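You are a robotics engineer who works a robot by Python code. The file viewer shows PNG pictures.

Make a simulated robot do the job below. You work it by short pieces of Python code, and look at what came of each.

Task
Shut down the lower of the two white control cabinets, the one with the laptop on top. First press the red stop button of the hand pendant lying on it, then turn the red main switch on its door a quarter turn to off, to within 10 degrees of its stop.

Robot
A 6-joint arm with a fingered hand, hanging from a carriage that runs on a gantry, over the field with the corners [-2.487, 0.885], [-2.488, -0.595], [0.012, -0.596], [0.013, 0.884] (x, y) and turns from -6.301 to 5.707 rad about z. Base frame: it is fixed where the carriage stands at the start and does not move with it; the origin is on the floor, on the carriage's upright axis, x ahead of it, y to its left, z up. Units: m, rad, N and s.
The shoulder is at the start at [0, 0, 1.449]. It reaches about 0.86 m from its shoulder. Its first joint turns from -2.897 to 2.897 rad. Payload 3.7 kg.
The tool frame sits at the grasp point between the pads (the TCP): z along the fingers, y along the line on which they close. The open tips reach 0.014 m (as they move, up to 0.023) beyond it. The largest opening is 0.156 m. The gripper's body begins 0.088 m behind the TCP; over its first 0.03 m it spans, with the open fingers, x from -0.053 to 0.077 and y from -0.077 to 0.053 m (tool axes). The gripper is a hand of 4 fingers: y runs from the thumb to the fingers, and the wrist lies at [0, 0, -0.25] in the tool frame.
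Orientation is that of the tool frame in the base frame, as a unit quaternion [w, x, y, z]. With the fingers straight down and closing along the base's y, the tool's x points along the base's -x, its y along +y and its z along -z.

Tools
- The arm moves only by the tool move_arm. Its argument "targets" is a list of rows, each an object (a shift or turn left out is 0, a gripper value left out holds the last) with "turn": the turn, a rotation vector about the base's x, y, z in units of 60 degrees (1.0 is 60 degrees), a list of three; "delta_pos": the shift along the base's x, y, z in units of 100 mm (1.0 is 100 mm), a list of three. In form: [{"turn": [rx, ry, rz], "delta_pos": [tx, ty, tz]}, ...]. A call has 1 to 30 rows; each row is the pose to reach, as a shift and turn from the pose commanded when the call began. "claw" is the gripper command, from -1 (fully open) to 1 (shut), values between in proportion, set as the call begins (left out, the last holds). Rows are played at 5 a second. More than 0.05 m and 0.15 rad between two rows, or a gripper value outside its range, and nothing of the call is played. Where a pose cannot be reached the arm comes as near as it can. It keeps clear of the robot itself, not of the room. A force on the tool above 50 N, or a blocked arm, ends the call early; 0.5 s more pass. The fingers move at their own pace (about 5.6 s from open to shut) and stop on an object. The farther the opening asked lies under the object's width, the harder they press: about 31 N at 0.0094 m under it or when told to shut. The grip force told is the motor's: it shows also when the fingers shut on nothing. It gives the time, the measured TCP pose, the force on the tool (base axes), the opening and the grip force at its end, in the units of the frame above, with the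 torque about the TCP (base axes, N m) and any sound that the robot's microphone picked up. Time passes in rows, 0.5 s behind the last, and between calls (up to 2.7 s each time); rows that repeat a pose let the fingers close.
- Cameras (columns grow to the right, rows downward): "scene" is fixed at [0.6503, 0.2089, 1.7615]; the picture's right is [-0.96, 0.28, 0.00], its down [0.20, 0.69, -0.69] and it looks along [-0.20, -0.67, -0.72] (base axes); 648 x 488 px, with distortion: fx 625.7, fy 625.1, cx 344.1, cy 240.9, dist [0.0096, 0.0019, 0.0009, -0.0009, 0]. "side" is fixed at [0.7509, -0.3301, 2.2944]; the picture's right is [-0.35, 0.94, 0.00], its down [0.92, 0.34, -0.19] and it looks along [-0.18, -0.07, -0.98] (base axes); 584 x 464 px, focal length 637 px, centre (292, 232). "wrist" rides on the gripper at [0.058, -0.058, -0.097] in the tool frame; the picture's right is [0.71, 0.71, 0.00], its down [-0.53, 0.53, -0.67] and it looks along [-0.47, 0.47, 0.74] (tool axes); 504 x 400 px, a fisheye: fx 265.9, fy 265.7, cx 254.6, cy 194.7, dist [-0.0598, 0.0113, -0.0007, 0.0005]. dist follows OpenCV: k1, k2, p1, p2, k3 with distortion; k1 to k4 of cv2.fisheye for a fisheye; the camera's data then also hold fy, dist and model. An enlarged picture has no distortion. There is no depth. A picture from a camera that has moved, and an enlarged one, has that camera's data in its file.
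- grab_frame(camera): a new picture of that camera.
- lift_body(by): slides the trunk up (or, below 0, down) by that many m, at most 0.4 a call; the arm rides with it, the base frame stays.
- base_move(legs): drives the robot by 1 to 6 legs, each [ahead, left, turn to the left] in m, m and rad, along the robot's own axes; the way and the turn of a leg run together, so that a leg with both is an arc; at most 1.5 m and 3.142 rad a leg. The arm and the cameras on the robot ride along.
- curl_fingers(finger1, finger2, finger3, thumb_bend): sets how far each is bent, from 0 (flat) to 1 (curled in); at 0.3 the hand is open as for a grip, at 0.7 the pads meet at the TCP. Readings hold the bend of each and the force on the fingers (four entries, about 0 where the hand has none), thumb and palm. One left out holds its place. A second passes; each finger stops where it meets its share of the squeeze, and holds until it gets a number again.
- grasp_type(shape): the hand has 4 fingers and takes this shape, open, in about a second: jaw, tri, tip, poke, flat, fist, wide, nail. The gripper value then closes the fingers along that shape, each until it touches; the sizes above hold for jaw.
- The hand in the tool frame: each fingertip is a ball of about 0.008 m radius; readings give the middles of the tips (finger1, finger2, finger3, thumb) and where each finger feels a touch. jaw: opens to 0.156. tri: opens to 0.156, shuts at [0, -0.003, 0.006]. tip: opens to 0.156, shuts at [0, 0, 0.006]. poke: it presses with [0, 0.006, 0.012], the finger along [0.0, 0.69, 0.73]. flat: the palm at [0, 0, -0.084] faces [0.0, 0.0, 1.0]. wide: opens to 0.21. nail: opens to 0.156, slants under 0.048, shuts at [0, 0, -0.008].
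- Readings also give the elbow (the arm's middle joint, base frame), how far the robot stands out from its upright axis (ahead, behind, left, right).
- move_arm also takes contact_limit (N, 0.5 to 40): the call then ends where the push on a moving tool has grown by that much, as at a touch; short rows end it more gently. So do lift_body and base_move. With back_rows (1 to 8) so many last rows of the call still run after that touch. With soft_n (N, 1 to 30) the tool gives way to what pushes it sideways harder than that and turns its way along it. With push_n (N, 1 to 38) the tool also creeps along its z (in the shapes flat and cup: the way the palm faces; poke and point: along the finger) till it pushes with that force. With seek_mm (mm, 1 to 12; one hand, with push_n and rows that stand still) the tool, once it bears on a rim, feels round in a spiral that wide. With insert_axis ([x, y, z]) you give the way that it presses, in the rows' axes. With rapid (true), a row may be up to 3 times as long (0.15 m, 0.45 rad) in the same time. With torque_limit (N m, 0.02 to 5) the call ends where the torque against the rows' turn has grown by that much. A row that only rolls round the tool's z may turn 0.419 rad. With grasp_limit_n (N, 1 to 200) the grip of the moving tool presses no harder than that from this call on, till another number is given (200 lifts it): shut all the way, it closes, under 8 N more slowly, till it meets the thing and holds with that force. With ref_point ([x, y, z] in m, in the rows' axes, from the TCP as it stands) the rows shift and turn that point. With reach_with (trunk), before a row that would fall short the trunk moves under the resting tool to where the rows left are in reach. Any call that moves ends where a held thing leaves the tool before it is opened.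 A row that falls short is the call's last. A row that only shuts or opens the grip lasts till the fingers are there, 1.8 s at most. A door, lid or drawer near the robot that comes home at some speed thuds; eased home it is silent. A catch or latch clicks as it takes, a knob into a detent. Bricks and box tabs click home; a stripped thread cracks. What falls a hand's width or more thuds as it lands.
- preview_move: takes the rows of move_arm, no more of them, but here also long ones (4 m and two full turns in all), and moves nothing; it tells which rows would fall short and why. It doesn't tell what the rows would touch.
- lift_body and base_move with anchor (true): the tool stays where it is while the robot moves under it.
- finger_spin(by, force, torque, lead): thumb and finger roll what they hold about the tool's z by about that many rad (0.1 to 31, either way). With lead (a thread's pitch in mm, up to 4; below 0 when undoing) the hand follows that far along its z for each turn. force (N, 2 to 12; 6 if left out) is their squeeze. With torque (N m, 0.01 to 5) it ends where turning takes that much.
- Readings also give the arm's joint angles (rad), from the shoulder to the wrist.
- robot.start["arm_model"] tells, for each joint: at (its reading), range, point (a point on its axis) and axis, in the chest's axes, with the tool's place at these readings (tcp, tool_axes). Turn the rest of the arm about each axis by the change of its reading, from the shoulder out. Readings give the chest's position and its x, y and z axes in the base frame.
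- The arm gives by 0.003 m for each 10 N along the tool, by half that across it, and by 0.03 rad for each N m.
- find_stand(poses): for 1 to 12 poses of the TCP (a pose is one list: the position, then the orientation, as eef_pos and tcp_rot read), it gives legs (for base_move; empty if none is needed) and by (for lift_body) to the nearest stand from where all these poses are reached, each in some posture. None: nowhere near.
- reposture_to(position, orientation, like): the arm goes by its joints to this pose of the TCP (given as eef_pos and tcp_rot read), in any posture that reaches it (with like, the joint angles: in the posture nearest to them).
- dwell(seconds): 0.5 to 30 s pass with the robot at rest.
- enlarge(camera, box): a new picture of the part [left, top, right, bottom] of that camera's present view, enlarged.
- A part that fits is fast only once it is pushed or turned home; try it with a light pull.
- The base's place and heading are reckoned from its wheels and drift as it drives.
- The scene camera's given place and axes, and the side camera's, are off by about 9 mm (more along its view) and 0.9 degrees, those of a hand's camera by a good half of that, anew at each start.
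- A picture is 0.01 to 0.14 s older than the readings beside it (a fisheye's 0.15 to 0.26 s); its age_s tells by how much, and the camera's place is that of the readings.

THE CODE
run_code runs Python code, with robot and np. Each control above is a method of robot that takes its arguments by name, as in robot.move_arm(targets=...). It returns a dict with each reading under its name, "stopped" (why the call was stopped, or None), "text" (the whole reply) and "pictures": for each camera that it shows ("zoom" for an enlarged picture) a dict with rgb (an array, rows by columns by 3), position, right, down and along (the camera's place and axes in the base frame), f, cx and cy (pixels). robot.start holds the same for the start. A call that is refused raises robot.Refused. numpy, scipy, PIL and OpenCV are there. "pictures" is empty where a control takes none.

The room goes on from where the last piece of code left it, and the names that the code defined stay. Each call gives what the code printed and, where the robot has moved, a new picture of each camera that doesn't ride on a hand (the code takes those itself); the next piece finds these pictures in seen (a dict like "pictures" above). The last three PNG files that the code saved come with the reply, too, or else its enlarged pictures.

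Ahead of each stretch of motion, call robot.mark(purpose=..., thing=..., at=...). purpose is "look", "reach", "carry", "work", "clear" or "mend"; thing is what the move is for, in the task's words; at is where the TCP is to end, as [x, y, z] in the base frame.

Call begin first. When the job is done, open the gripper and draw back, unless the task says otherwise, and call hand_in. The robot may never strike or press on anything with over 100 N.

Request:
begin()

```text
The code runs in /workdir/runs/start0.
clock: 0.0
eef_pos: [0.3561, -0.2557, 0.9885]
tcp_rot: [0.001, 0.001, 1.0, 0.001]
force: [0.5, 0.0, 0.1]
wrist_torque: [-0.04, -0.03, 0.0]
opening: 0.156
gripper_force: 0.0
shape: jaw
bend: [0.3, 0.3, 0.3, 0.3]
finger forces: [0.1, 0.0, 0.0, 0.0, 0.1, 0.0]
fingertips: [[0.0865, -0.0001, 0.0056], [-0.0006, 0.086, 0.007], [-0.0862, -0.0004, 0.006], [0.0, -0.0862, 0.0061]]
joint angles: [0.623, 0.463, 0.0, 1.536, 0.002, -1.997, -2.196]
elbow: [0.1475, -0.1049, 1.1606]
trunk travel left (down, up): [-0.516, 0.163]
robot x, y, heading: [-0.0026, -0.0013, 0.001]
stands out: [0.451, 0.094, 0.094, 0.351]
chest position: [-0.0003, -0.0004, 1.4493]
chest axes: [[1.0, 0.0, 0.0], [0.0, 1.0, 0.0], [0.0, 0.0, 1.0]]
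at 0 s; pictures: scene, side
```

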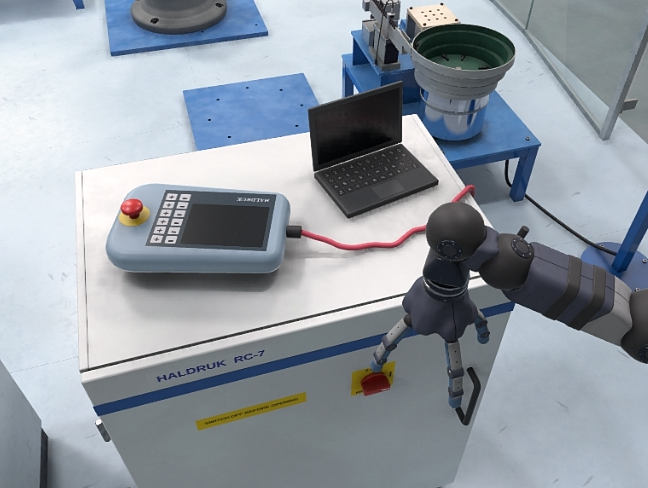

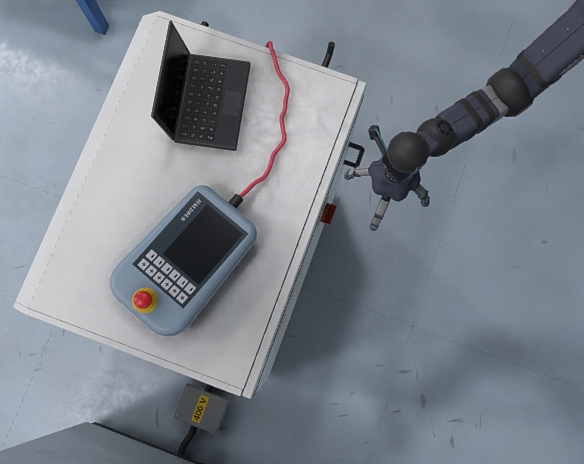

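```python
from PIL import Image
import json
print(robot.start.keys())
print(robot.start['arm_model'])
for k,v in robot.start['pictures'].items():
    print(k,{a:b for a,b in v.items() if a!='rgb'})
def save(p,n): Image.fromarray(np.asarray(p['rgb']).astype(np.uint8)).save(n)
z1=robot.enlarge(camera='scene',box=[330,345,420,415])['pictures']['zoom']; save(z1,'z1.png')
z2=robot.enlarge(camera='side',box=[290,175,370,245])['pictures']['zoom']; save(z2,'z2.png')
w=robot.grab_frame(camera='wrist')['pictures']['wrist']; save(w,'w.png')
for p in (z1,z2,w): print({a:b for a,b in p.items() if a!='rgb'},p['rgb'].shape)
```

```text
dict_keys(['stopped', 'text', 'clock', 'eef_pos', 'tcp_rot', 'force', 'wrist_torque', 'opening', 'gripper_force', 'shape', 'bend', 'finger forces', 'fingertips', 'joint angles', 'elbow', 'trunk travel left (down, up)', 'robot x, y, heading', 'stands out', 'chest position', 'chest axes', 'pictures', 'arm_model'])
{'at': [0.62308, 0.46216, 0.0, 1.53519, 0.00244, -1.99718, -2.19615], 'range': [[-2.86234, 2.86234], [-1.15192, 2.16421], [0.0, 0.0], [0.03491, 2.56563], [-1.46608, 1.46608], [-2.00713, 2.00713], [-3.00197, 3.00197]], 'point': [[0.0, 0.0, 0.0984], [0.0, 0.0, 0.0], [0.0369, -0.0265, -0.0911], [0.1484, -0.1066, -0.2881], [0.3025, -0.2173, -0.2405], [0.3565, -0.2563, -0.2102], [0.3565, -0.2563, -0.2802]], 'axis': [[0.0, 0.0, -1.0], [-0.5835, -0.8121, 0.0], [0.0, 0.0, 0.0], [-0.5835, -0.8121, 0.0], [0.336, -0.2414, -0.9104], [-0.5853, -0.8108, -0.001], [0.0007, 0.0007, -1.0]], 'slides': [False, False, False, False, False, False, False], 'tcp': [0.3566, -0.2562, -0.4606], 'tool_axes': [[-1.0, -0.0001, -0.0007], [-0.0001, 1.0, 0.0007], [0.0007, 0.0007, -1.0]]}
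scene {'position': array([0.6503, 0.2089, 1.7615]), 'right': array([-0.9586,  0.2847,  0.    ]), 'down': array([ 0.2048,  0.6894, -0.6949]), 'along': array([-0.1979, -0.6661, -0.7191]), 'f': 625.7, 'cx': 344.1, 'cy': 240.9, 'fy': 625.1, 'dist': array([ 0.0096,  0.0019,  0.0009, -0.0009,  0.    ]), 'model': 'radial', 'age_s': 0.101}
wrist {'position': array([ 0.2972, -0.3138,  1.0842]), 'right': array([-0.7082,  0.706 ,  0.0008]), 'down': array([0.5253, 0.5263, 0.6687]), 'along': array([ 0.4717,  0.474 , -0.7436]), 'f': 265.9, 'cx': 254.6, 'cy': 194.7, 'fy': 265.7, 'dist': array([-0.0598,  0.0113, -0.0007,  0.0005]), 'model': 'fisheye', 'age_s': 0.181}
side {'position': array([ 0.7509, -0.3301,  2.2944]), 'right': array([-0.3462,  0.9381,  0.    ]), 'down': array([ 0.9203,  0.3396, -0.1943]), 'along': array([-0.1823, -0.0673, -0.9809]), 'f': 637.4, 'cx': 292.0, 'cy': 232.0, 'age_s': 0.088}
{'position': array([0.6503, 0.2089, 1.7615]), 'right': array([-0.9586,  0.2847,  0.    ]), 'down': array([ 0.2048,  0.6894, -0.6949]), 'along': array([-0.1979, -0.6661, -0.7191]), 'f': 4363.8, 'cx': 108.3, 'cy': -726.1, 'age_s': 0.101} (488, 648, 3)
{'position': array([ 0.7509, -0.3301,  2.2944]), 'right': array([-0.3462,  0.9381,  0.    ]), 'down': array([ 0.9203,  0.3396, -0.1943]), 'along': array([-0.1823, -0.0673, -0.9809]), 'f': 4225.1, 'cx': 40.1, 'cy': 377.8, 'age_s': 0.088} (464, 584, 3)
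{'position': array([ 0.2972, -0.3138,  1.0842]), 'right': array([-0.7082,  0.706 ,  0.0008]), 'down': array([0.5253, 0.5263, 0.6687]), 'along': array([ 0.4717,  0.474 , -0.7436]), 'f': 265.9, 'cx': 254.6, 'cy': 194.7, 'fy': 265.7, 'dist': array([-0.0598,  0.0113, -0.0007,  0.0005]), 'model': 'fisheye', 'age_s': 0.181} (400, 504, 3)
at 0 s; pictures: z1.png, z2.png, w.png
```

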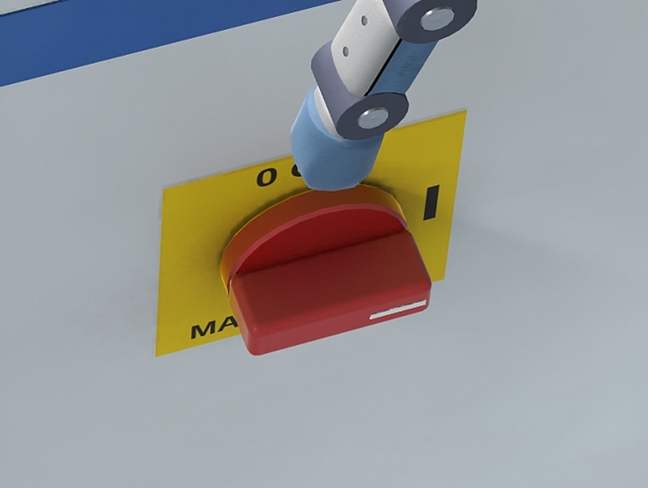

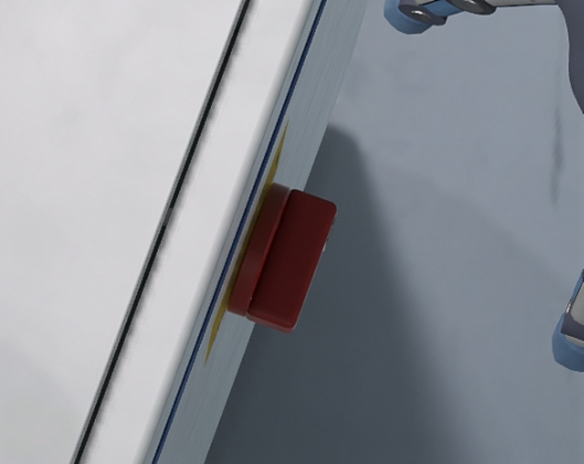

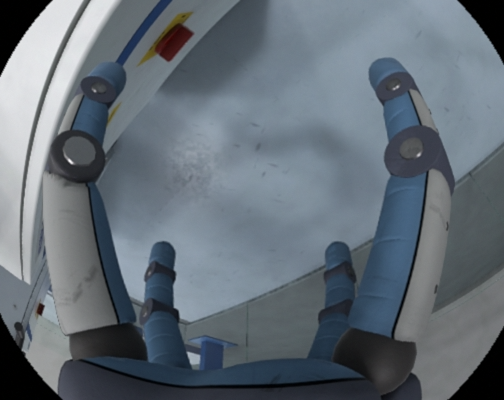

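```python
def zoom(cam,box,n):
    p=robot.enlarge(camera=cam,box=box)['pictures']['zoom']; save(p,n); return p
b1=zoom('scene',[95,180,185,248],'b1.png')
b2=zoom('side',[100,265,190,336],'b2.png')
h1=zoom('scene',[350,290,530,430],'h1.png')
```

```text
at 0 s; pictures: b1.png, b2.png, h1.png
```

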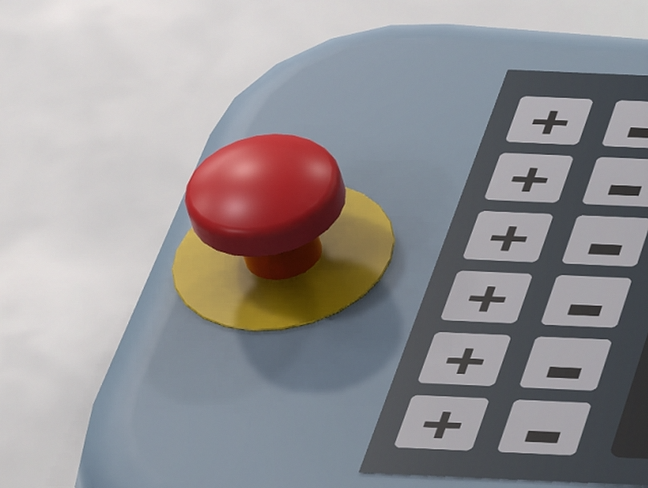

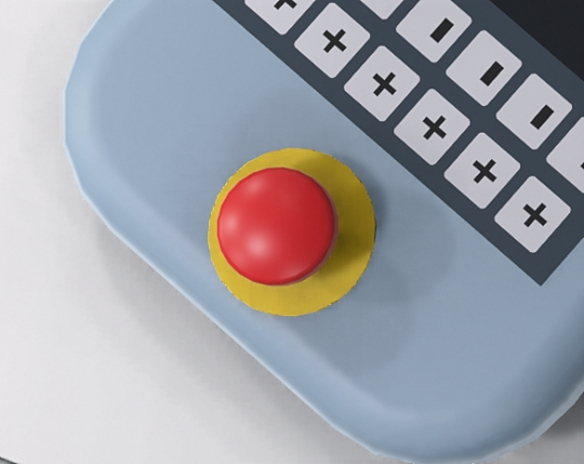

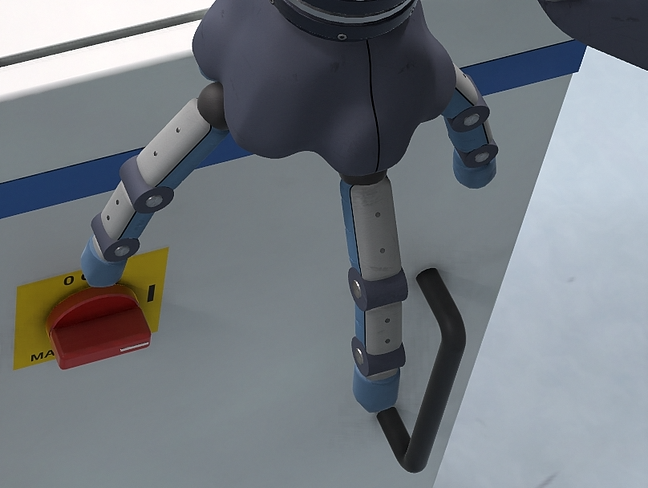

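```python
h2=zoom('side',[325,130,455,240],'h2.png')
s1=zoom('scene',[0,0,648,488],'s1.png')
s2=zoom('side',[0,0,584,464],'s2.png')
print(s1['f'],s1['cx'],s1['cy'],s2['f'],s2['cx'],s2['cy'])
```

```text
625.5 343.4 240.9 637.4 292.0 232.0
at 0 s; pictures: h2.png, s1.png, s2.png
```

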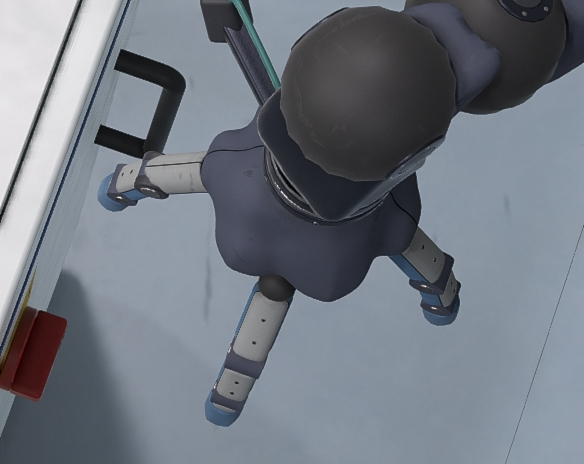

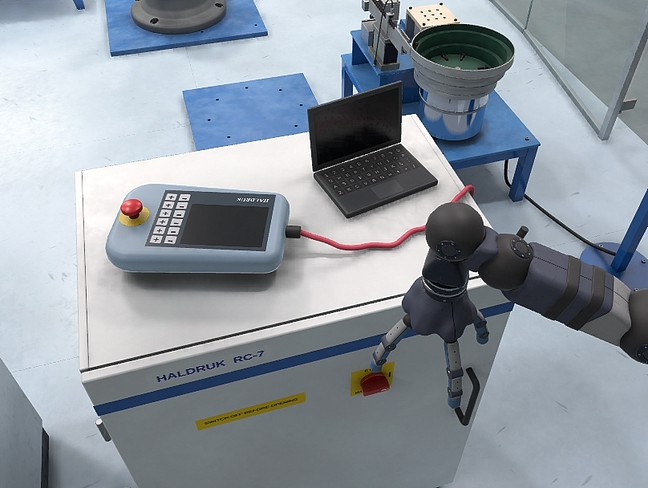

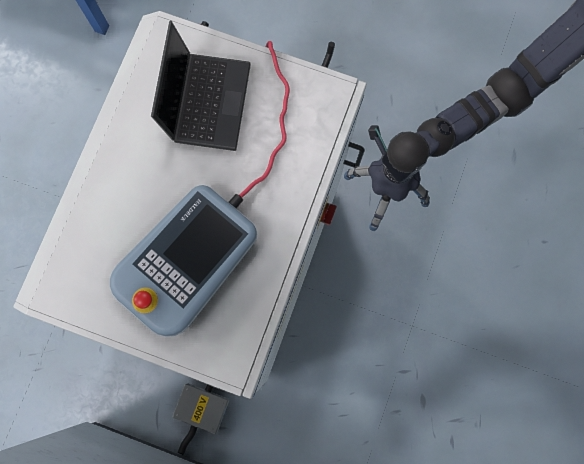

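```python
from scipy.spatial.transform import Rotation as Rot
import cv2
np.set_printoptions(precision=4,suppress=True)
def ray(p,uv):
    u,v=uv
    if p.get('model')=='fisheye':
        K=np.array([[p['f'],0,p['cx']],[0,p['fy'],p['cy']],[0,0,1]])
        x,y=cv2.fisheye.undistortPoints(np.array([[[u,v]]],float),K,np.array(p['dist']))[0,0]
    elif p.get('model')=='radial':
        K=np.array([[p['f'],0,p['cx']],[0,p['fy'],p['cy']],[0,0,1]])
        x,y=cv2.undistortPoints(np.array([[[u,v]]],float),K,np.array(p['dist']))[0,0]
    else:
        x,y=(u-p['cx'])/p['f'],(v-p['cy'])/p.get('fy',p['f'])
    d=x*np.array(p['right'])+y*np.array(p['down'])+np.array(p['along'])
    return np.array(p['position']),d/np.linalg.norm(d)
def tri(*rays):
    A=np.zeros((3,3));b=np.zeros(3)
    for o,d in rays:
        M=np.eye(3)-np.outer(d,d);A+=M;b+=M@o
    X=np.linalg.solve(A,b)
    return X,[float(np.round(np.linalg.norm(np.cross(X-o,d)),4)) for o,d in rays]
def proj(p,X):
    d=np.array(X)-p['position'];c=np.array([d@p['right'],d@p['down'],d@p['along']])
    if p.get('model')=='fisheye':
        r=np.hypot(c[0],c[1]);th=np.arctan2(r,c[2]);k=p['dist'];td=th*(1+k[0]*th**2+k[1]*th**4+k[2]*th**6+k[3]*th**8)
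        return np.array([p['f']*td*c[0]/r+p['cx'],p['fy']*td*c[1]/r+p['cy']])
    return np.array([p['f']*c[0]/c[2]+p['cx'],p.get('fy',p['f'])*c[1]/c[2]+p['cy']])
def Rq(q): return Rot.from_quat([q[1],q[2],q[3],q[0]])
def qR(R): 
    q=R.as_quat(); return [float(q[3]),float(q[0]),float(q[1]),float(q[2])]
st=robot.start
def tips(r): return np.array(r['eef_pos'])+Rq(r['tcp_rot']).apply(np.array(r['fingertips']))
T=tips(st);print(T)
for t in T: print(proj(h1,t),proj(h2,t),proj(w,t))
print('btn',tri(ray(b1,(265,183)),ray(b2,(276,226))))
print('yellow',tri(ray(b1,(284,257)),ray(b2,(292,232))))
print('panel corner',tri(ray(b1,(360,472)),ray(b2,(541,286))))
print('sw mark',tri(ray(z1,(398,310)),ray(z2,(329,232))))
print('sw corner L',tri(ray(z1,(250,332)),ray(z2,(294,329))))
print('sw corner R',tri(ray(z1,(430,283)),ray(z2,(336,206))))
print('cab FL',tri(ray(s1,(80,376)),ray(s2,(250,398))))
print('cab BL',tri(ray(s1,(76,172)),ray(s2,(13,306))))
print('cab BR',tri(ray(s1,(415,114)),ray(s2,(144,15))))
```

```text
[[ 0.2696 -0.2556  0.9827]
 [ 0.3569 -0.1697  0.9817]
 [ 0.4423 -0.2563  0.9827]
 [ 0.3559 -0.3419  0.9822]]
[526.9655 158.8766] [342.9578 110.6887] [396.8519  73.243 ]
[424.1752 381.8346] [450.5363 324.4965] [340.6107 250.6157]
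[149.9319 254.8252] [232.4865 422.1616] [164.1495 250.7917]
[267.1547  53.4608] [127.0797 207.815 ] [110.8938  73.0361]
btn (array([ 0.7593, -0.6415,  1.0429]), [0.0131, 0.0131])
yellow (array([ 0.7599, -0.6421,  1.0188]), [0.0138, 0.0138])
panel corner (array([ 0.7482, -0.5641,  1.0188]), [0.0132, 0.0132])
sw mark (array([ 0.3871, -0.3537,  0.7367]), [0.0159, 0.0159])
sw corner L (array([ 0.4292, -0.3531,  0.7472]), [0.0158, 0.0158])
sw corner R (array([ 0.3784, -0.3546,  0.7445]), [0.0157, 0.0157])
cab FL (array([ 0.8669, -0.3788,  0.964 ]), [0.0131, 0.0131])
cab BL (array([ 0.8761, -0.9238,  0.9233]), [0.022, 0.022])
cab BR (array([ 0.1264, -0.9388,  0.9049]), [0.0057, 0.0057])
at 0 s; pictures: none, as the robot has not moved
```

```python
def sheet(items,n,cols=2):
    ps=[];ims=[]
    for cam,box in items:
        p=robot.enlarge(camera=cam,box=box)['pictures']['zoom'];ps.append(p)
        im=np.zeros((500,650,3),np.uint8);a=np.asarray(p['rgb']);im[:a.shape[0],:a.shape[1]]=a;ims.append(im)
    while len(ims)%cols: ims.append(np.zeros((500,650,3),np.uint8))
    Image.fromarray(np.vstack([np.hstack(ims[i:i+cols]) for i in range(0,len(ims),cols)])).save(n)
    return ps
A=sheet([('scene',[410,185,550,290]),('side',[375,90,505,193])],'a.png')
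B=sheet([('scene',[290,70,490,225]),('side',[135,5,325,156])],'b.png')
C=sheet([('scene',[135,160,315,295]),('side',[100,175,280,318])],'c.png')
```

```text
at 0 s; pictures: a.png, b.png, c.png
```

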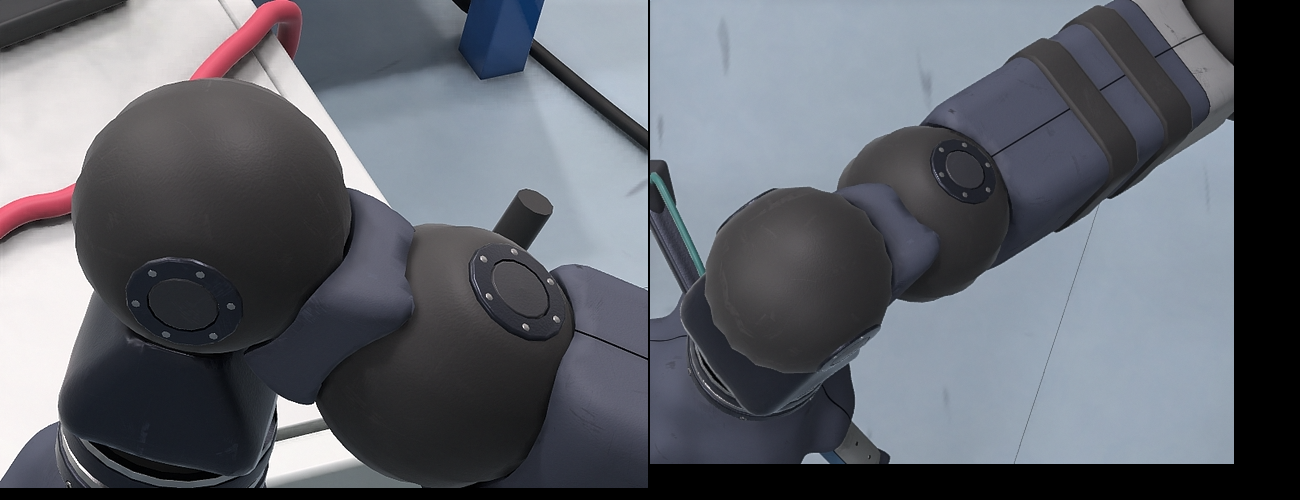

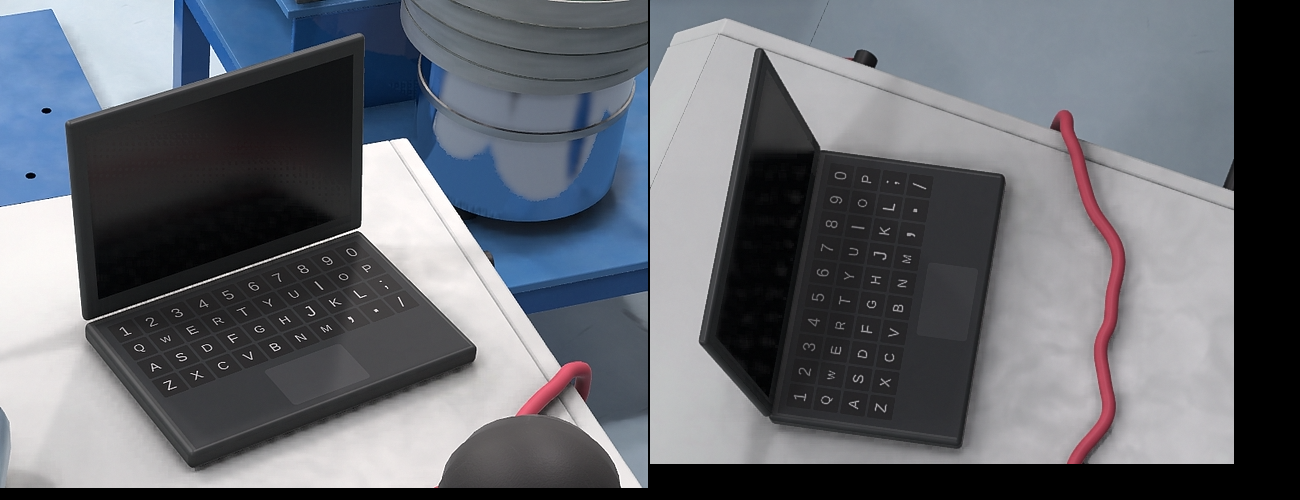

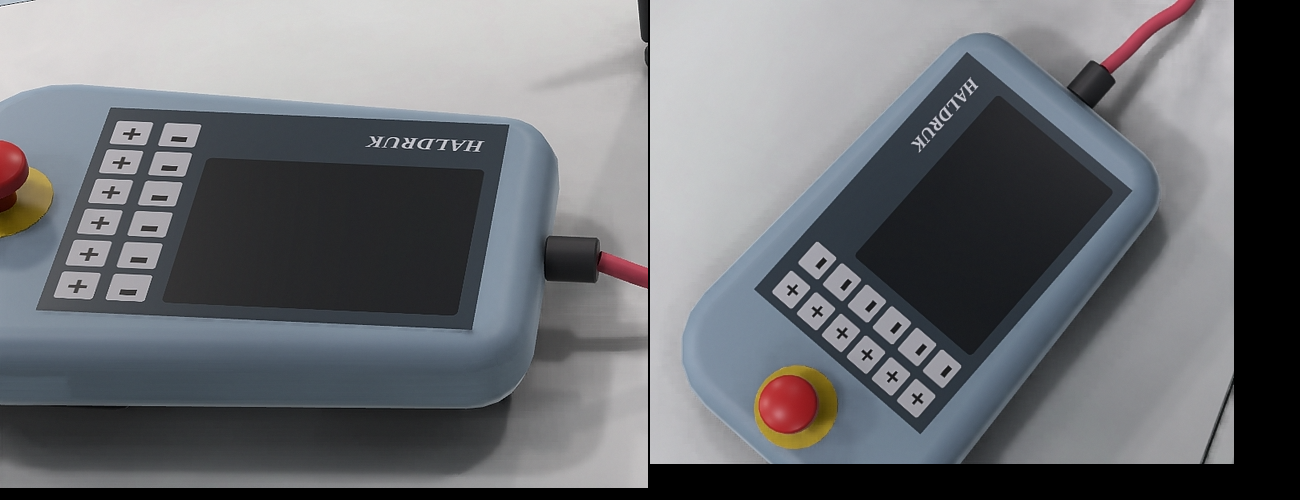

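```python
from scipy.optimize import least_squares
def corr(p,x):
    q=dict(p);R=Rot.from_rotvec(x[3:6])
    q['position']=np.array(p['position'])+x[:3]
    for k in('right','down','along'): q[k]=R.apply(p[k])
    return q
ch=np.array(st['chest position'])
wrist_c=np.array(st['eef_pos'])+Rq(st['tcp_rot']).apply([0,0,-0.25])
j5=ch+np.array(st['arm_model']['point'][4])
known=[(0,h1,(474,168),T[0],.002),(0,h1,(376,391),T[1],.002),(0,h1,(102,267),T[2],.002),
       (1,h2,(440,308),T[1],.002),(1,h2,(222,409),T[2],.002),(1,h2,(115,193),T[3],.002),
       (0,A[0],(212,215),wrist_c,.001),(1,A[1],(149,279),wrist_c,.001),
       (0,A[0],(444,355),j5,.0015),(1,A[1],(273,213),j5,.0015)]
pairs={'btn':(b1,(265,183),b2,(276,226)),'yel':(b1,(284,257),b2,(292,232)),
 'p1':(b1,(360,472),b2,(541,286)),'p2':(C[0],(110,108),C[1],(104,290)),'p3':(C[0],(509,125),C[1],(317,52)),'p4':(C[0],(472,328),C[1],(482,191)),
 'k1':(B[0],(125,331),B[1],(150,397)),'k0':(B[0],(352,252),B[1],(191,175)),'kz':(B[0],(170,385),B[1],(231,408)),'ks':(B[0],(402,301),B[1],(271,186)),
 'lt1':(B[0],(68,123),B[1],(51,342)),'lt2':(B[0],(363,35),B[1],(109,48)),
 'mark':(z1,(398,310),z2,(329,232)),'swL':(z1,(250,332),z2,(294,329)),'swR':(z1,(430,283),z2,(336,206))}
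def res(x):
    r=list(x[[0,1,2,6,7,8]]/.007)+list(x[[3,4,5,9,10,11]]/.011)
    for c,p,uv,X,s in known:
        o,d=ray(corr(p,x[6*c:6*c+6]),uv); r+=list(np.cross(X-o,d)/s)
    P={}
    for k,(pa,ua,pb,ub) in pairs.items():
        ra,rb=ray(corr(pa,x[:6]),ua),ray(corr(pb,x[6:]),ub)
        n=np.cross(ra[1],rb[1]);n/=np.linalg.norm(n)
        r.append((ra[0]-rb[0])@n/.001);P[k]=tri(ra,rb)[0]
    for g in (['k1','k0','kz','ks'],['p1','p2','p3','p4']):
        z=np.array([P[k][2] for k in g]);r+=list((z-z.mean())/.001)
    res.P=P
    return np.array(r)
sol=least_squares(res,np.zeros(12));X0=sol.x;print(X0,res(X0).round(1))
for k,v in res.P.items():print(k,v)
def T2(pa,ua,pb,ub): return tri(ray(corr(pa,X0[:6]),ua),ray(corr(pb,X0[6:]),ub))
print('FL',T2(s1,(80,376),s2,(250,398)))
print('plate TL',T2(z1,(163,188),z2,(207,364)),'TR',T2(z1,(467,110),z2,(288,120)))
print('handle',T2(h1,(428,275),h2,(119,60)),T2(h1,(385,414),h2,(98,135)))
```

```text
[-0.0027  0.0001  0.0064  0.0034  0.014  -0.0109 -0.0071  0.0022 -0.
  0.0041 -0.0088  0.    ] [-0.4  0.   0.9 -1.   0.3 -0.   0.3  1.3 -1.   0.4 -0.8  0.  -0.5 -0.3
  0.4 -0.1  0.4 -0.2  0.1 -0.2  0.1 -0.2  0.4  0.1  0.2 -0.3 -0.  -0.4
 -0.2  0.1  0.2 -0.  -0.1 -0.2 -0.3  0.1  0.2 -0.  -0.1  0.5  0.1 -0.2
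 -0.5  0.3  0.1  0.2  0.2 -0.5 -0.1  0.5 -0.1 -0.1 -0.3 -0.3  0.2  0.6
 -0.1 -0.5  0.  -0.4  0.9 -0.2  0.1 -0.2  0.3]
btn [ 0.7502 -0.6358  1.0459]
yel [ 0.7507 -0.6364  1.0216]
p1 [ 0.7394 -0.5584  1.0221]
p2 [ 0.6927 -0.6886  1.0224]
p3 [ 0.5059 -0.6213  1.0221]
p4 [ 0.553  -0.4911  1.0227]
k1 [ 0.3877 -0.7096  0.9684]
k0 [ 0.2215 -0.7449  0.9689]
kz [ 0.3755 -0.6527  0.9685]
ks [ 0.2095 -0.6872  0.9698]
lt1 [ 0.4122 -0.7433  1.1057]
lt2 [ 0.2104 -0.7859  1.1054]
mark [ 0.3803 -0.3452  0.7448]
swL [ 0.4221 -0.3449  0.7545]
swR [ 0.3717 -0.346   0.7529]
FL (array([ 0.8591, -0.3748,  0.9659]), [0.0002, 0.0002])
plate TL (array([ 0.4461, -0.3695,  0.7932]), [0.0067, 0.0067]) TR (array([ 0.3549, -0.3729,  0.7879]), [0.0009, 0.0009])
handle (array([ 0.1869, -0.3721,  0.6868]), [0.0001, 0.0001]) (array([ 0.188 , -0.3723,  0.5277]), [0.0006, 0.0006])
at 0 s; pictures: none, as the robot has not moved
```

```python
am=st['arm_model'];q0=np.array(am['at']);rng=np.array(am['range'])
def fk(q,chest):
    R=Rot.identity();t=np.zeros(3);pts=[]
    for i in range(7):
        p=np.array(am['point'][i]);a=np.array(am['axis'][i]);pts.append(R.apply(p)+t+chest)
        if np.linalg.norm(a)<.5: continue
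        Ri=Rot.from_rotvec(a/np.linalg.norm(a)*(q[i]-q0[i]))
        t=t+R.apply(p-Ri.apply(p));R=R*Ri
    return R.apply(am['tcp'])+t+chest,R*Rot.from_matrix(np.array(am['tool_axes']).T),np.array(pts)
idx=[0,1,3,4,5,6]
def ik(pos,R,chest,qi):
    def f(x):
        q=np.zeros(7);q[idx]=x;p,Rr,_=fk(q,chest)
        return np.r_[(p-pos),(Rr*R.inv()).as_rotvec()*.3]
    s=least_squares(f,np.clip(np.array(qi)[idx],rng[idx,0]+1e-4,rng[idx,1]-1e-4),bounds=(rng[idx,0],rng[idx,1]))
    q=np.zeros(7);q[idx]=s.x;return q,np.linalg.norm(s.fun)
def Rpress(tilt,az):
    h=np.array([np.cos(az),np.sin(az),0]);dn=np.array([0,0,-1.])
    z=np.sin(tilt)*h+np.cos(tilt)*dn;y=-np.cos(tilt)*h+np.sin(tilt)*dn
    return Rot.from_matrix(np.c_[np.cross(y,z),y,z])
btn=np.array([.7505,-.636,1.048])
for cy in(-.45,-.52,-.58):
  for cz in(1.449,1.35,1.28):
    for tl in(38,43,48):
        az=np.arctan2(btn[1]-cy,btn[0]);R=Rpress(np.radians(tl),az)
        p=btn-[0,0,.008]-R.apply([0,.006,.012]);c=np.array([0,cy,cz])
        q,e=ik(p,R,c,[0,1,.6,0,-1,-1.5])
        if e<.002:print(cy,cz,tl,q.round(2),round(e,4),fk(q,c)[2][3])
# switch geometry on door-parallel planes
def onplane(p,x,uv,ax,val):
    o,d=ray(corr(p,x),uv);return o+d*(val-o[ax])/d[ax]
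for uv in[(163,188),(467,110),(156,356),(445,279)]:print('plate',onplane(z1,X0[:6],uv,1,-.372))
for uv in[(250,332),(253,355),(430,283),(428,308),(370,317),(426,303)]:print('bar',onplane(z1,X0[:6],uv,1,-.345))
for uv in[(291,189),(336,203),(294,332),(247,315),(228,310),(272,183)]:print('top',onplane(z2,X0[6:],uv,2,.752))
print(onplane(s2,X0[6:],(250,398),2,.963),onplane(s2,X0[6:],(365,83),2,.963))
```

```text
Traceback (most recent call last):
  File "code7", line 28, in <module>
    q,e=ik(p,R,c,[0,1,.6,0,-1,-1.5])
        ~~^^^^^^^^^^^^^^^^^^^^^^^^^^
  File "code7", line 16, in ik
    s=least_squares(f,np.clip(np.array(qi)[idx],rng[idx,0]+1e-4,rng[idx,1]-1e-4),bounds=(rng[idx,0],rng[idx,1]))
                              ~~~~~~~~~~~~^^^^^
IndexError: index 6 is out of bounds for axis 0 with size 6
at 0 s; pictures: none, as the robot has not moved
```

```python
for cy in(-.45,-.52,-.58):
  for cz in(1.449,1.35,1.28):
    for tl in(38,43,48):
        az=np.arctan2(btn[1]-cy,btn[0]);R=Rpress(np.radians(tl),az)
        p=btn-[0,0,.008]-R.apply([0,.006,.012]);c=np.array([0,cy,cz])
        q,e=ik(p,R,c,[0,1,0,.6,0,-1,-1.5])
        if e<.002:print(cy,cz,tl,q.round(2),round(e,4),fk(q,c)[2][3])
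def onplane(p,x,uv,ax,val):
    o,d=ray(corr(p,x),uv);return o+d*(val-o[ax])/d[ax]
for uv in[(163,188),(467,110),(156,356),(445,279)]:print('plate',onplane(z1,X0[:6],uv,1,-.372))
for uv in[(250,332),(253,355),(430,283),(428,308),(370,317),(426,303)]:print('bar',onplane(z1,X0[:6],uv,1,-.345))
for uv in[(291,189),(336,203),(294,332),(247,315),(228,310),(272,183)]:print('top',onplane(z2,X0[6:],uv,2,.752))
print(onplane(s2,X0[6:],(250,398),2,.963),onplane(s2,X0[6:],(365,83),2,.963))
```

```text
plate [ 0.4385 -0.372   0.7899]
plate [ 0.3544 -0.372   0.7894]
plate [ 0.4385 -0.372   0.7056]
plate [ 0.3543 -0.372   0.7053]
bar [ 0.4223 -0.345   0.7543]
bar [ 0.421 -0.345  0.742]
bar [ 0.3722 -0.345   0.7547]
bar [ 0.3718 -0.345   0.7419]
bar [ 0.3884 -0.345   0.7454]
bar [ 0.3726 -0.345   0.7448]
top [ 0.3713 -0.364   0.752 ]
top [ 0.3705 -0.3464  0.752 ]
top [ 0.4223 -0.3446  0.752 ]
top [ 0.4223 -0.3632  0.752 ]
top [ 0.423  -0.3705  0.752 ]
top [ 0.3716 -0.3714  0.752 ]
[ 0.8592 -0.375   0.963 ] [ 0.1362 -0.3781  0.963 ]
at 0 s; pictures: none, as the robot has not moved
```

```python
print(fk(q0,ch)[0])
p_,R_,pts=fk(np.array([0,np.pi/2,0,0.035,0,0,0]),np.zeros(3));print(p_,R_.as_matrix(),pts)
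for cy in(-.5,-.58):
  for cz in(1.4,1.3):
    for tl in(43,50,60):
        az=np.arctan2(btn[1]-cy,btn[0]);R=Rpress(np.radians(tl),az)
        p=btn-[0,0,.008]-R.apply([0,.006,.012]);c=np.array([0,cy,cz])
        for s in(-1.5,1.5):
            q,e=ik(p,R,c,[0,1,0,.6,0,-1,s])
            print(cy,cz,tl,q.round(2),round(e,4),fk(q,c)[2][3])
```

```text
[ 0.3563 -0.2566  0.9887]
[0.8563 0.     0.018 ] [[-0.     -0.035   0.9994]
 [ 1.      0.      0.    ]
 [-0.      0.9994  0.035 ]] [[0.     0.     0.0984]
 [0.     0.     0.    ]
 [0.1018 0.     0.    ]
 [0.3393 0.     0.0351]
 [0.5329 0.0001 0.0067]
 [0.606  0.0001 0.0093]
 [0.676  0.     0.0117]]
-0.5 1.4 43 [ 0.23  1.04  0.    0.6  -0.15 -0.88 -3.  ] 0.0286 [ 0.3018 -0.57    1.2571]
-0.5 1.4 43 [ 0.13  1.04  0.    0.6   0.15 -0.88  3.  ] 0.0286 [ 0.3071 -0.5403  1.2571]
-0.5 1.4 50 [ 0.23  0.92  0.    0.76 -0.16 -0.81 -3.  ] 0.0286 [ 0.2839 -0.567   1.2231]
-0.5 1.4 50 [ 0.13  0.92  0.    0.76  0.16 -0.81  3.  ] 0.0286 [ 0.2894 -0.5368  1.2231]
-0.5 1.4 60 [ 0.23  0.79  0.    0.89 -0.14 -0.65 -3.  ] 0.0328 [ 0.2595 -0.5617  1.1873]
-0.5 1.4 60 [ 0.12  0.79  0.    0.89  0.14 -0.65  3.  ] 0.0328 [ 0.2647 -0.5332  1.1874]
-0.5 1.3 43 [ 0.22  1.13  0.    0.77 -0.17 -1.14 -3.  ] 0.0144 [ 0.3138 -0.5708  1.1864]
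-0.5 1.3 43 [ 0.14  1.13  0.    0.77  0.17 -1.14  3.  ] 0.0144 [ 0.3187 -0.5437  1.1864]
-0.5 1.3 50 [ 0.23  1.    0.    0.96 -0.17 -1.09 -3.  ] 0.0149 [ 0.2971 -0.5682  1.1469]
-0.5 1.3 50 [ 0.13  1.    0.    0.96  0.17 -1.09  3.  ] 0.0149 [ 0.3022 -0.5403  1.1469]
-0.5 1.3 60 [ 0.23  0.86  0.    1.13 -0.17 -0.94 -3.  ] 0.0191 [ 0.2724 -0.5651  1.1052]
-0.5 1.3 60 [ 0.12  0.86  0.    1.13  0.17 -0.94  3.  ] 0.0191 [ 0.2779 -0.5346  1.1052]
-0.58 1.4 43 [ 0.12  0.99  0.    0.7  -0.16 -0.93 -3.  ] 0.0249 [ 0.3006 -0.6177  1.2431]
-0.58 1.4 43 [ 0.02  0.99  0.    0.7   0.16 -0.93  3.  ] 0.0249 [ 0.3029 -0.5872  1.2431]
-0.58 1.4 50 [ 0.13  0.88  0.    0.85 -0.16 -0.86 -3.  ] 0.026 [ 0.2811 -0.6165  1.2102]
-0.58 1.4 50 [ 0.02  0.88  0.    0.85  0.16 -0.86  3.  ] 0.026 [ 0.2835 -0.5855  1.2103]
-0.58 1.4 60 [ 0.13  0.75  0.    0.97 -0.15 -0.69 -3.  ] 0.0309 [ 0.2554 -0.6141  1.1764]
-0.58 1.4 60 [ 0.02  0.75  0.    0.97  0.15 -0.69  3.  ] 0.0309 [ 0.2577 -0.5841  1.1764]
-0.58 1.3 43 [ 0.11  1.08  0.    0.86 -0.17 -1.19 -3.  ] 0.0116 [ 0.3142 -0.6161  1.1722]
-0.58 1.3 43 [ 0.03  1.08  0.    0.86  0.17 -1.19  3.  ] 0.0116 [ 0.3161 -0.5908  1.1722]
-0.58 1.3 50 [ 0.12  0.96  0.    1.04 -0.17 -1.13 -3.  ] 0.0128 [ 0.2966 -0.6155  1.1353]
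-0.58 1.3 50 [ 0.03  0.96  0.    1.04  0.17 -1.13  3.  ] 0.0128 [ 0.2986 -0.5889  1.1353]
-0.58 1.3 60 [ 0.13  0.83  0.    1.2  -0.17 -0.98 -3.  ] 0.0173 [ 0.271  -0.6152  1.0957]
-0.58 1.3 60 [ 0.02  0.83  0.    1.2   0.17 -0.98  3.  ] 0.0173 [ 0.2732 -0.5854  1.0957]
at 0 s; pictures: none, as the robot has not moved
```

```python
robot.mark(purpose='reach',thing='red stop button of the hand pendant',at=[0.75,-0.636,1.09])
r=robot.grasp_type(shape='poke');print(r['text'])
D=sheet([('scene',[370,270,530,390]),('side',[335,120,455,215])],'a.png')
w=robot.grab_frame(camera='wrist')['pictures']['wrist']; save(w,'w.png')
```

```text
clock: 1.6
eef_pos: [0.3561, -0.2557, 0.9886]
tcp_rot: [0.001, 0.001, 1.0, 0.001]
force: [0.8, -0.5, 0.3]
wrist_torque: [0.0, 0.01, 0.01]
opening: 0.0
gripper_force: 0.0
shape: poke
bend: [0.77, 0.76, 0.77, 0.93]
finger forces: [0.1, 0.0, 0.1, 0.0, 0.1, 0.1]
fingertips: [[0.0209, 0.0002, -0.031], [0.0, 0.0217, -0.0301], [-0.0207, -0.0001, -0.0314], [-0.0001, 0.0038, 0.0036]]
joint angles: [0.623, 0.463, 0.0, 1.536, 0.002, -1.997, -2.196]
elbow: [0.1475, -0.1049, 1.1606]
trunk travel left (down, up): [-0.516, 0.163]
robot x, y, heading: [-0.0026, -0.0013, 0.001]
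stands out: [0.439, 0.094, 0.094, 0.339]
chest position: [-0.0003, -0.0004, 1.4493]
chest axes: [[1.0, 0.0, 0.0], [0.0, 1.0, 0.0], [0.0, 0.0, 1.0]]
at 2 s; pictures: scene, side, a.png, w.png
```

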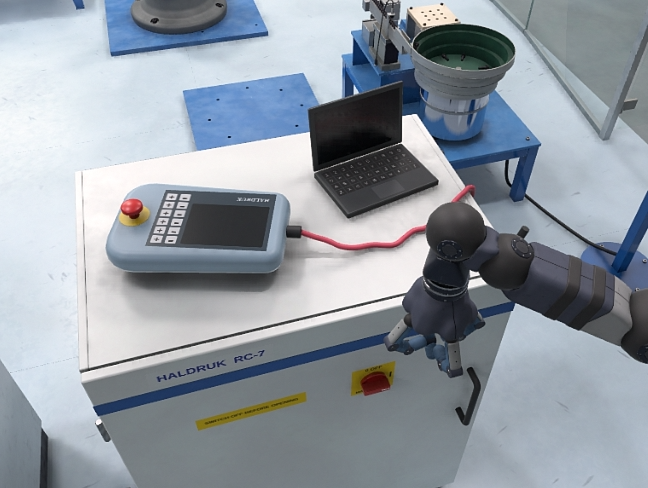

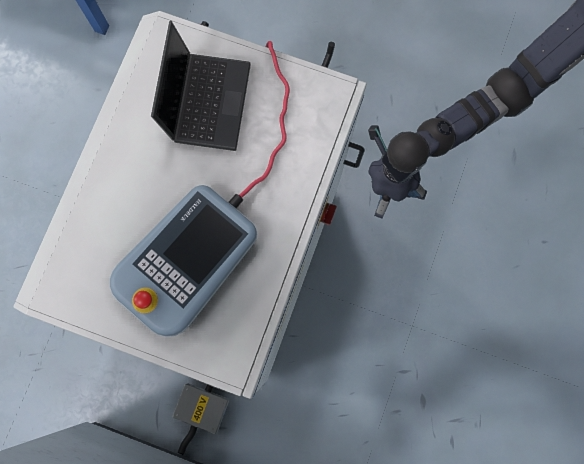

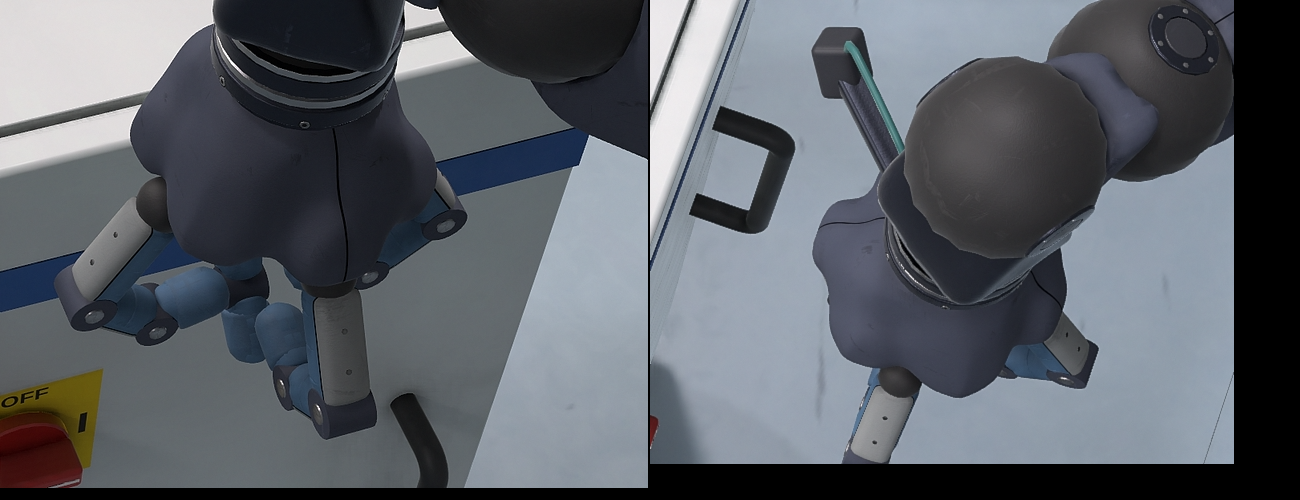

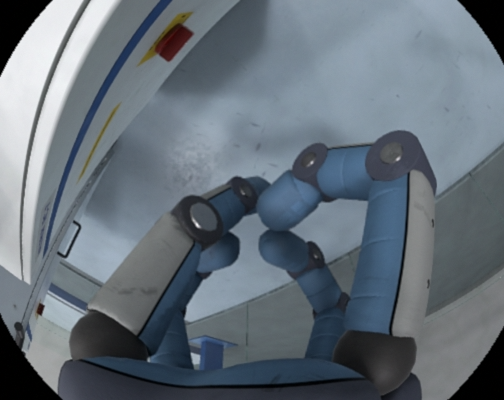

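```python
P=np.array(r['eef_pos']);Rc=Rq(r['tcp_rot'])
kn=[Rc.inv().apply(onplane(D[0],X0[:6],uv,1,-.256+.011)-P) for uv in[(93,317),(157,333)]];print(kn)
def Rp(tl,az,roll): return Rpress(np.radians(tl),az)*Rot.from_rotvec([0,0,roll])
thumb=np.array([0,.0038,.0036])
for cz in(1.35,1.30,1.27):
  for tl in(36,38,40):
    c=np.array([0.006,-.58,cz]);az=np.arctan2(btn[1]-c[1],btn[0]-c[0]);R=Rp(tl,az,np.pi/4)
    p=btn+[0,0,0]-R.apply(thumb)
    q,e=ik(p,R,c,[0,1,0,.8,0,-1,-2.3])
    low=[]
    for k in kn:
        for d in([1,0],[0,1],[-1,0]): low.append((R.apply([abs(k[0])*d[0],abs(k[0])*d[1],k[2]])-R.apply(thumb))[2]-.014+.008)
    print(cz,tl,q.round(2),round(e,4),fk(q,c)[2][3],np.round(low,3))
```

```text
[array([-0.0689,  0.0109, -0.0491]), array([-0.0433,  0.0108, -0.0286])]
1.35 36 [ 0.08  1.24  0.    0.4  -0.01 -1.01 -2.36] 0.0 [ 0.337  -0.6066  1.2719] [0.01  0.01  0.067 0.004 0.004 0.04 ]
1.35 38 [ 0.08  1.15  0.    0.57 -0.01 -1.06 -2.35] 0.0 [ 0.3294 -0.606   1.2446] [0.007 0.007 0.067 0.002 0.002 0.04 ]
1.35 40 [ 0.08  1.1   0.    0.67 -0.01 -1.07 -2.35] 0.0 [ 0.323  -0.6056  1.2266] [0.005 0.005 0.067 0.001 0.001 0.04 ]
1.3 36 [ 0.08  1.25  0.    0.56 -0.01 -1.18 -2.35] 0.0 [ 0.338  -0.6068  1.2264] [0.01  0.01  0.067 0.004 0.004 0.04 ]
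1.3 38 [ 0.08  1.19  0.    0.68 -0.01 -1.2  -2.35] 0.0 [ 0.3329 -0.6064  1.2062] [0.007 0.007 0.067 0.002 0.002 0.04 ]
1.3 40 [ 0.08  1.14  0.    0.77 -0.01 -1.21 -2.35] 0.0 [ 0.328  -0.6061  1.1902] [0.005 0.005 0.067 0.001 0.001 0.04 ]
1.27 36 [ 0.08  1.29  0.    0.59 -0.01 -1.25 -2.35] 0.0 [ 0.3405 -0.6071  1.2087] [0.01  0.01  0.067 0.004 0.004 0.04 ]
1.27 38 [ 0.08  1.23  0.    0.7  -0.01 -1.27 -2.35] 0.0 [ 0.3363 -0.6068  1.1891] [0.007 0.007 0.067 0.002 0.002 0.04 ]
1.27 40 [ 0.08  1.18  0.    0.79 -0.01 -1.27 -2.35] 0.0 [ 0.332  -0.6065  1.1731] [0.005 0.005 0.067 0.001 0.001 0.04 ]
at 2 s; pictures: none, as the robot has not moved
```

```python
def rows_to(p0,R0,p1,R1,n=None,via=None,vs=.04,vr=.12):
    p0=np.array(p0,float);p1=np.array(p1,float);rv=(R1*R0.inv()).as_rotvec()
    L=np.linalg.norm(p1-p0) if via is None else np.linalg.norm(via-p0)+np.linalg.norm(p1-via)
    if n is None: n=int(max(2,np.ceil(1.3*max(L/vs,np.linalg.norm(rv)/vr))))
    out=[]
    for i in range(1,n+1):
        u=i/n;s=.5*u+.5*(3*u*u-2*u**3)
        p=p0+s*(p1-p0) if via is None else (1-s)**2*p0+2*s*(1-s)*np.array(via)+s*s*p1
        out.append({'delta_pos':((p-p0)*10).tolist(),'turn':(rv*s/(np.pi/3)).tolist()})
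    return out
c=np.array([0.005,-.58,1.31]);az=np.arctan2(btn[1]-c[1],btn[0]-c[0]);RP=Rp(38,az,np.pi/4)
pre=btn+[0,0,.038]-RP.apply(thumb)
tgt=pre-c+np.array(r['chest position'])
rows=rows_to(r['eef_pos'],Rq(r['tcp_rot']),tgt,RP)
print(pre,tgt,len(rows));pv=robot.preview_move(targets=rows);print(pv['text'])
```

```text
[ 0.7502 -0.6387  1.0905] [ 0.7449 -0.0591  1.2298] 17
every row is in reach
fingertips at the last pose, as now bent (base frame): [[0.713, -0.073, 1.244], [0.716, -0.042, 1.243], [0.739, -0.044, 1.263], [0.746, -0.057, 1.225]]
at 2 s; pictures: scene, side
```

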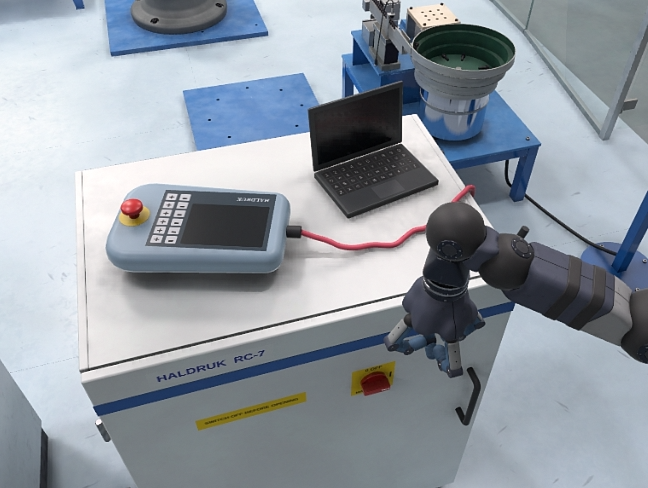

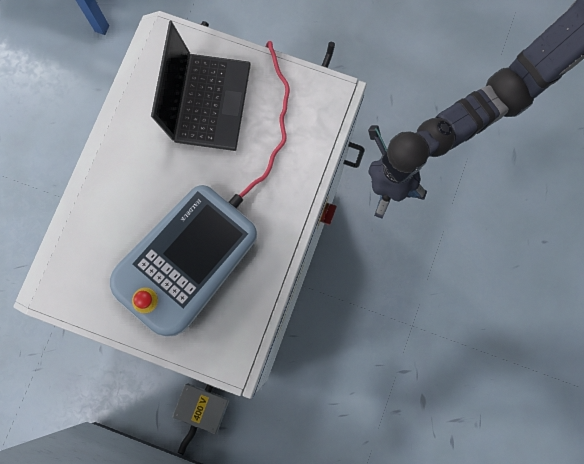

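```python
robot.mark(purpose='reach',thing='red stop button of the hand pendant',at=pre.tolist())
r=robot.move_arm(targets=rows);print(r['stopped'],r['eef_pos'],r['joint angles'],r['chest position'])
rA=r;picA={k:robot.grab_frame(camera=k)['pictures'][k] for k in('scene','side','wrist')}
if not r['stopped']:
    r=robot.base_move(legs=[[0.005,-0.579,0]]);print(r['text'])
```

```text
None [0.7448, -0.0594, 1.2297] [0.08, 1.232, 0.0, 0.688, -0.007, -1.255, -2.356] [-0.0004, -0.0004, 1.4493]
clock: 8.6
eef_pos: [0.7454, -0.6414, 1.2299]
tcp_rot: [0.296, -0.324, 0.888, -0.139]
force: [-0.4, -1.0, 0.4]
wrist_torque: [0.03, 0.02, -0.01]
opening: 0.0
gripper_force: 0.1
shape: poke
bend: [0.76, 0.76, 0.77, 0.91]
finger forces: [0.0, 0.0, 0.0, 0.0, 0.0, 0.1]
fingertips: [[0.023, -0.0001, -0.0322], [-0.0001, 0.0231, -0.032], [-0.0233, 0.0003, -0.0322], [-0.0004, 0.0003, 0.0058]]
joint angles: [0.082, 1.23, 0.0, 0.689, -0.012, -1.255, -2.351]
elbow: [0.333, -0.6029, 1.3682]
trunk travel left (down, up): [-0.516, 0.163]
robot x, y, heading: [0.0004, -0.5708, -0.013]
stands out: [0.774, 0.094, 0.094, 0.168]
chest position: [0.0001, -0.5721, 1.4484]
chest axes: [[0.9999, -0.0141, 0.0001], [0.0141, 0.9999, -0.0007], [0.0, 0.0007, 1.0]]
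at 9 s; pictures: scene, side
```

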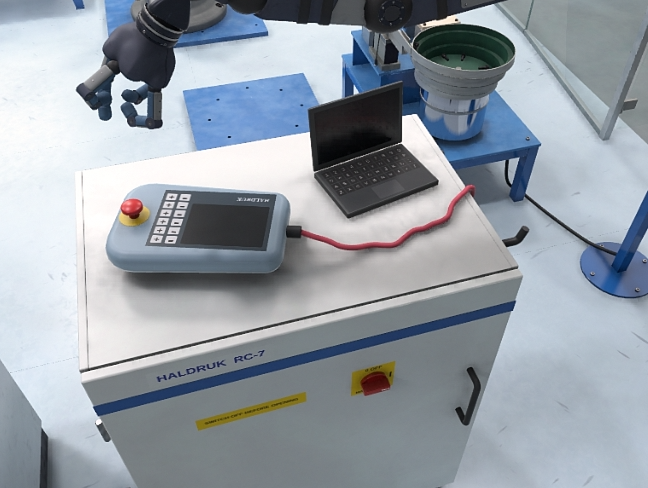

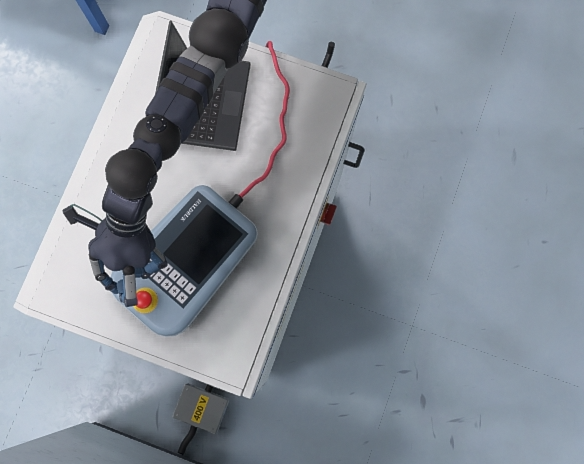

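```python
rB=r;E=sheet([('scene',[60,50,190,148]),('side',[80,240,190,327])],'b.png');wB=robot.grab_frame(camera='wrist')['pictures']['wrist']
r=robot.lift_body(by=-0.14);print(r['text'])
F=sheet([('scene',[70,130,200,228]),('side',[95,255,195,335])],'a.png')
w=robot.grab_frame(camera='wrist')['pictures']['wrist']; save(w,'w.png')
t=tips(r)[3];print(t,proj(corr(F[0],X0[:6]),t),proj(corr(F[1],X0[6:]),t),proj(w,btn),proj(w,t))
t=tips(rB)[3];print(t,proj(corr(E[0],X0[:6]),t),proj(corr(E[1],X0[6:]),t))
```

```text
clock: 10.8
eef_pos: [0.7449, -0.6412, 1.0903]
tcp_rot: [0.296, -0.323, 0.888, -0.139]
force: [-0.2, -1.1, 0.7]
wrist_torque: [0.02, 0.01, 0.01]
opening: 0.0
gripper_force: 0.1
shape: poke
bend: [0.76, 0.76, 0.77, 0.91]
finger forces: [0.1, 0.0, 0.0, 0.0, 0.0, 0.1]
fingertips: [[0.023, -0.0001, -0.0322], [-0.0001, 0.0231, -0.032], [-0.0233, 0.0003, -0.0322], [-0.0004, 0.0003, 0.0058]]
joint angles: [0.082, 1.234, 0.0, 0.688, -0.009, -1.257, -2.354]
elbow: [0.3299, -0.6004, 1.2297]
trunk travel left (down, up): [-0.376, 0.303]
robot x, y, heading: [-0.0009, -0.5728, -0.012]
stands out: [0.774, 0.094, 0.094, 0.167]
chest position: [0.0008, -0.5701, 1.3088]
chest axes: [[0.9999, -0.0141, 0.0], [0.0141, 0.9999, 0.0], [0.0, 0.0, 1.0]]
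[ 0.7486 -0.641   1.0858] [283.0215 275.8579] [236.7633 237.5825] [288.2276 153.0133] [250.5439 177.6442]
[ 0.7491 -0.6412  1.2254] [220.9219 318.7228] [187.0508 261.3921]
at 11 s; pictures: scene, side, b.png, a.png, w.png
```

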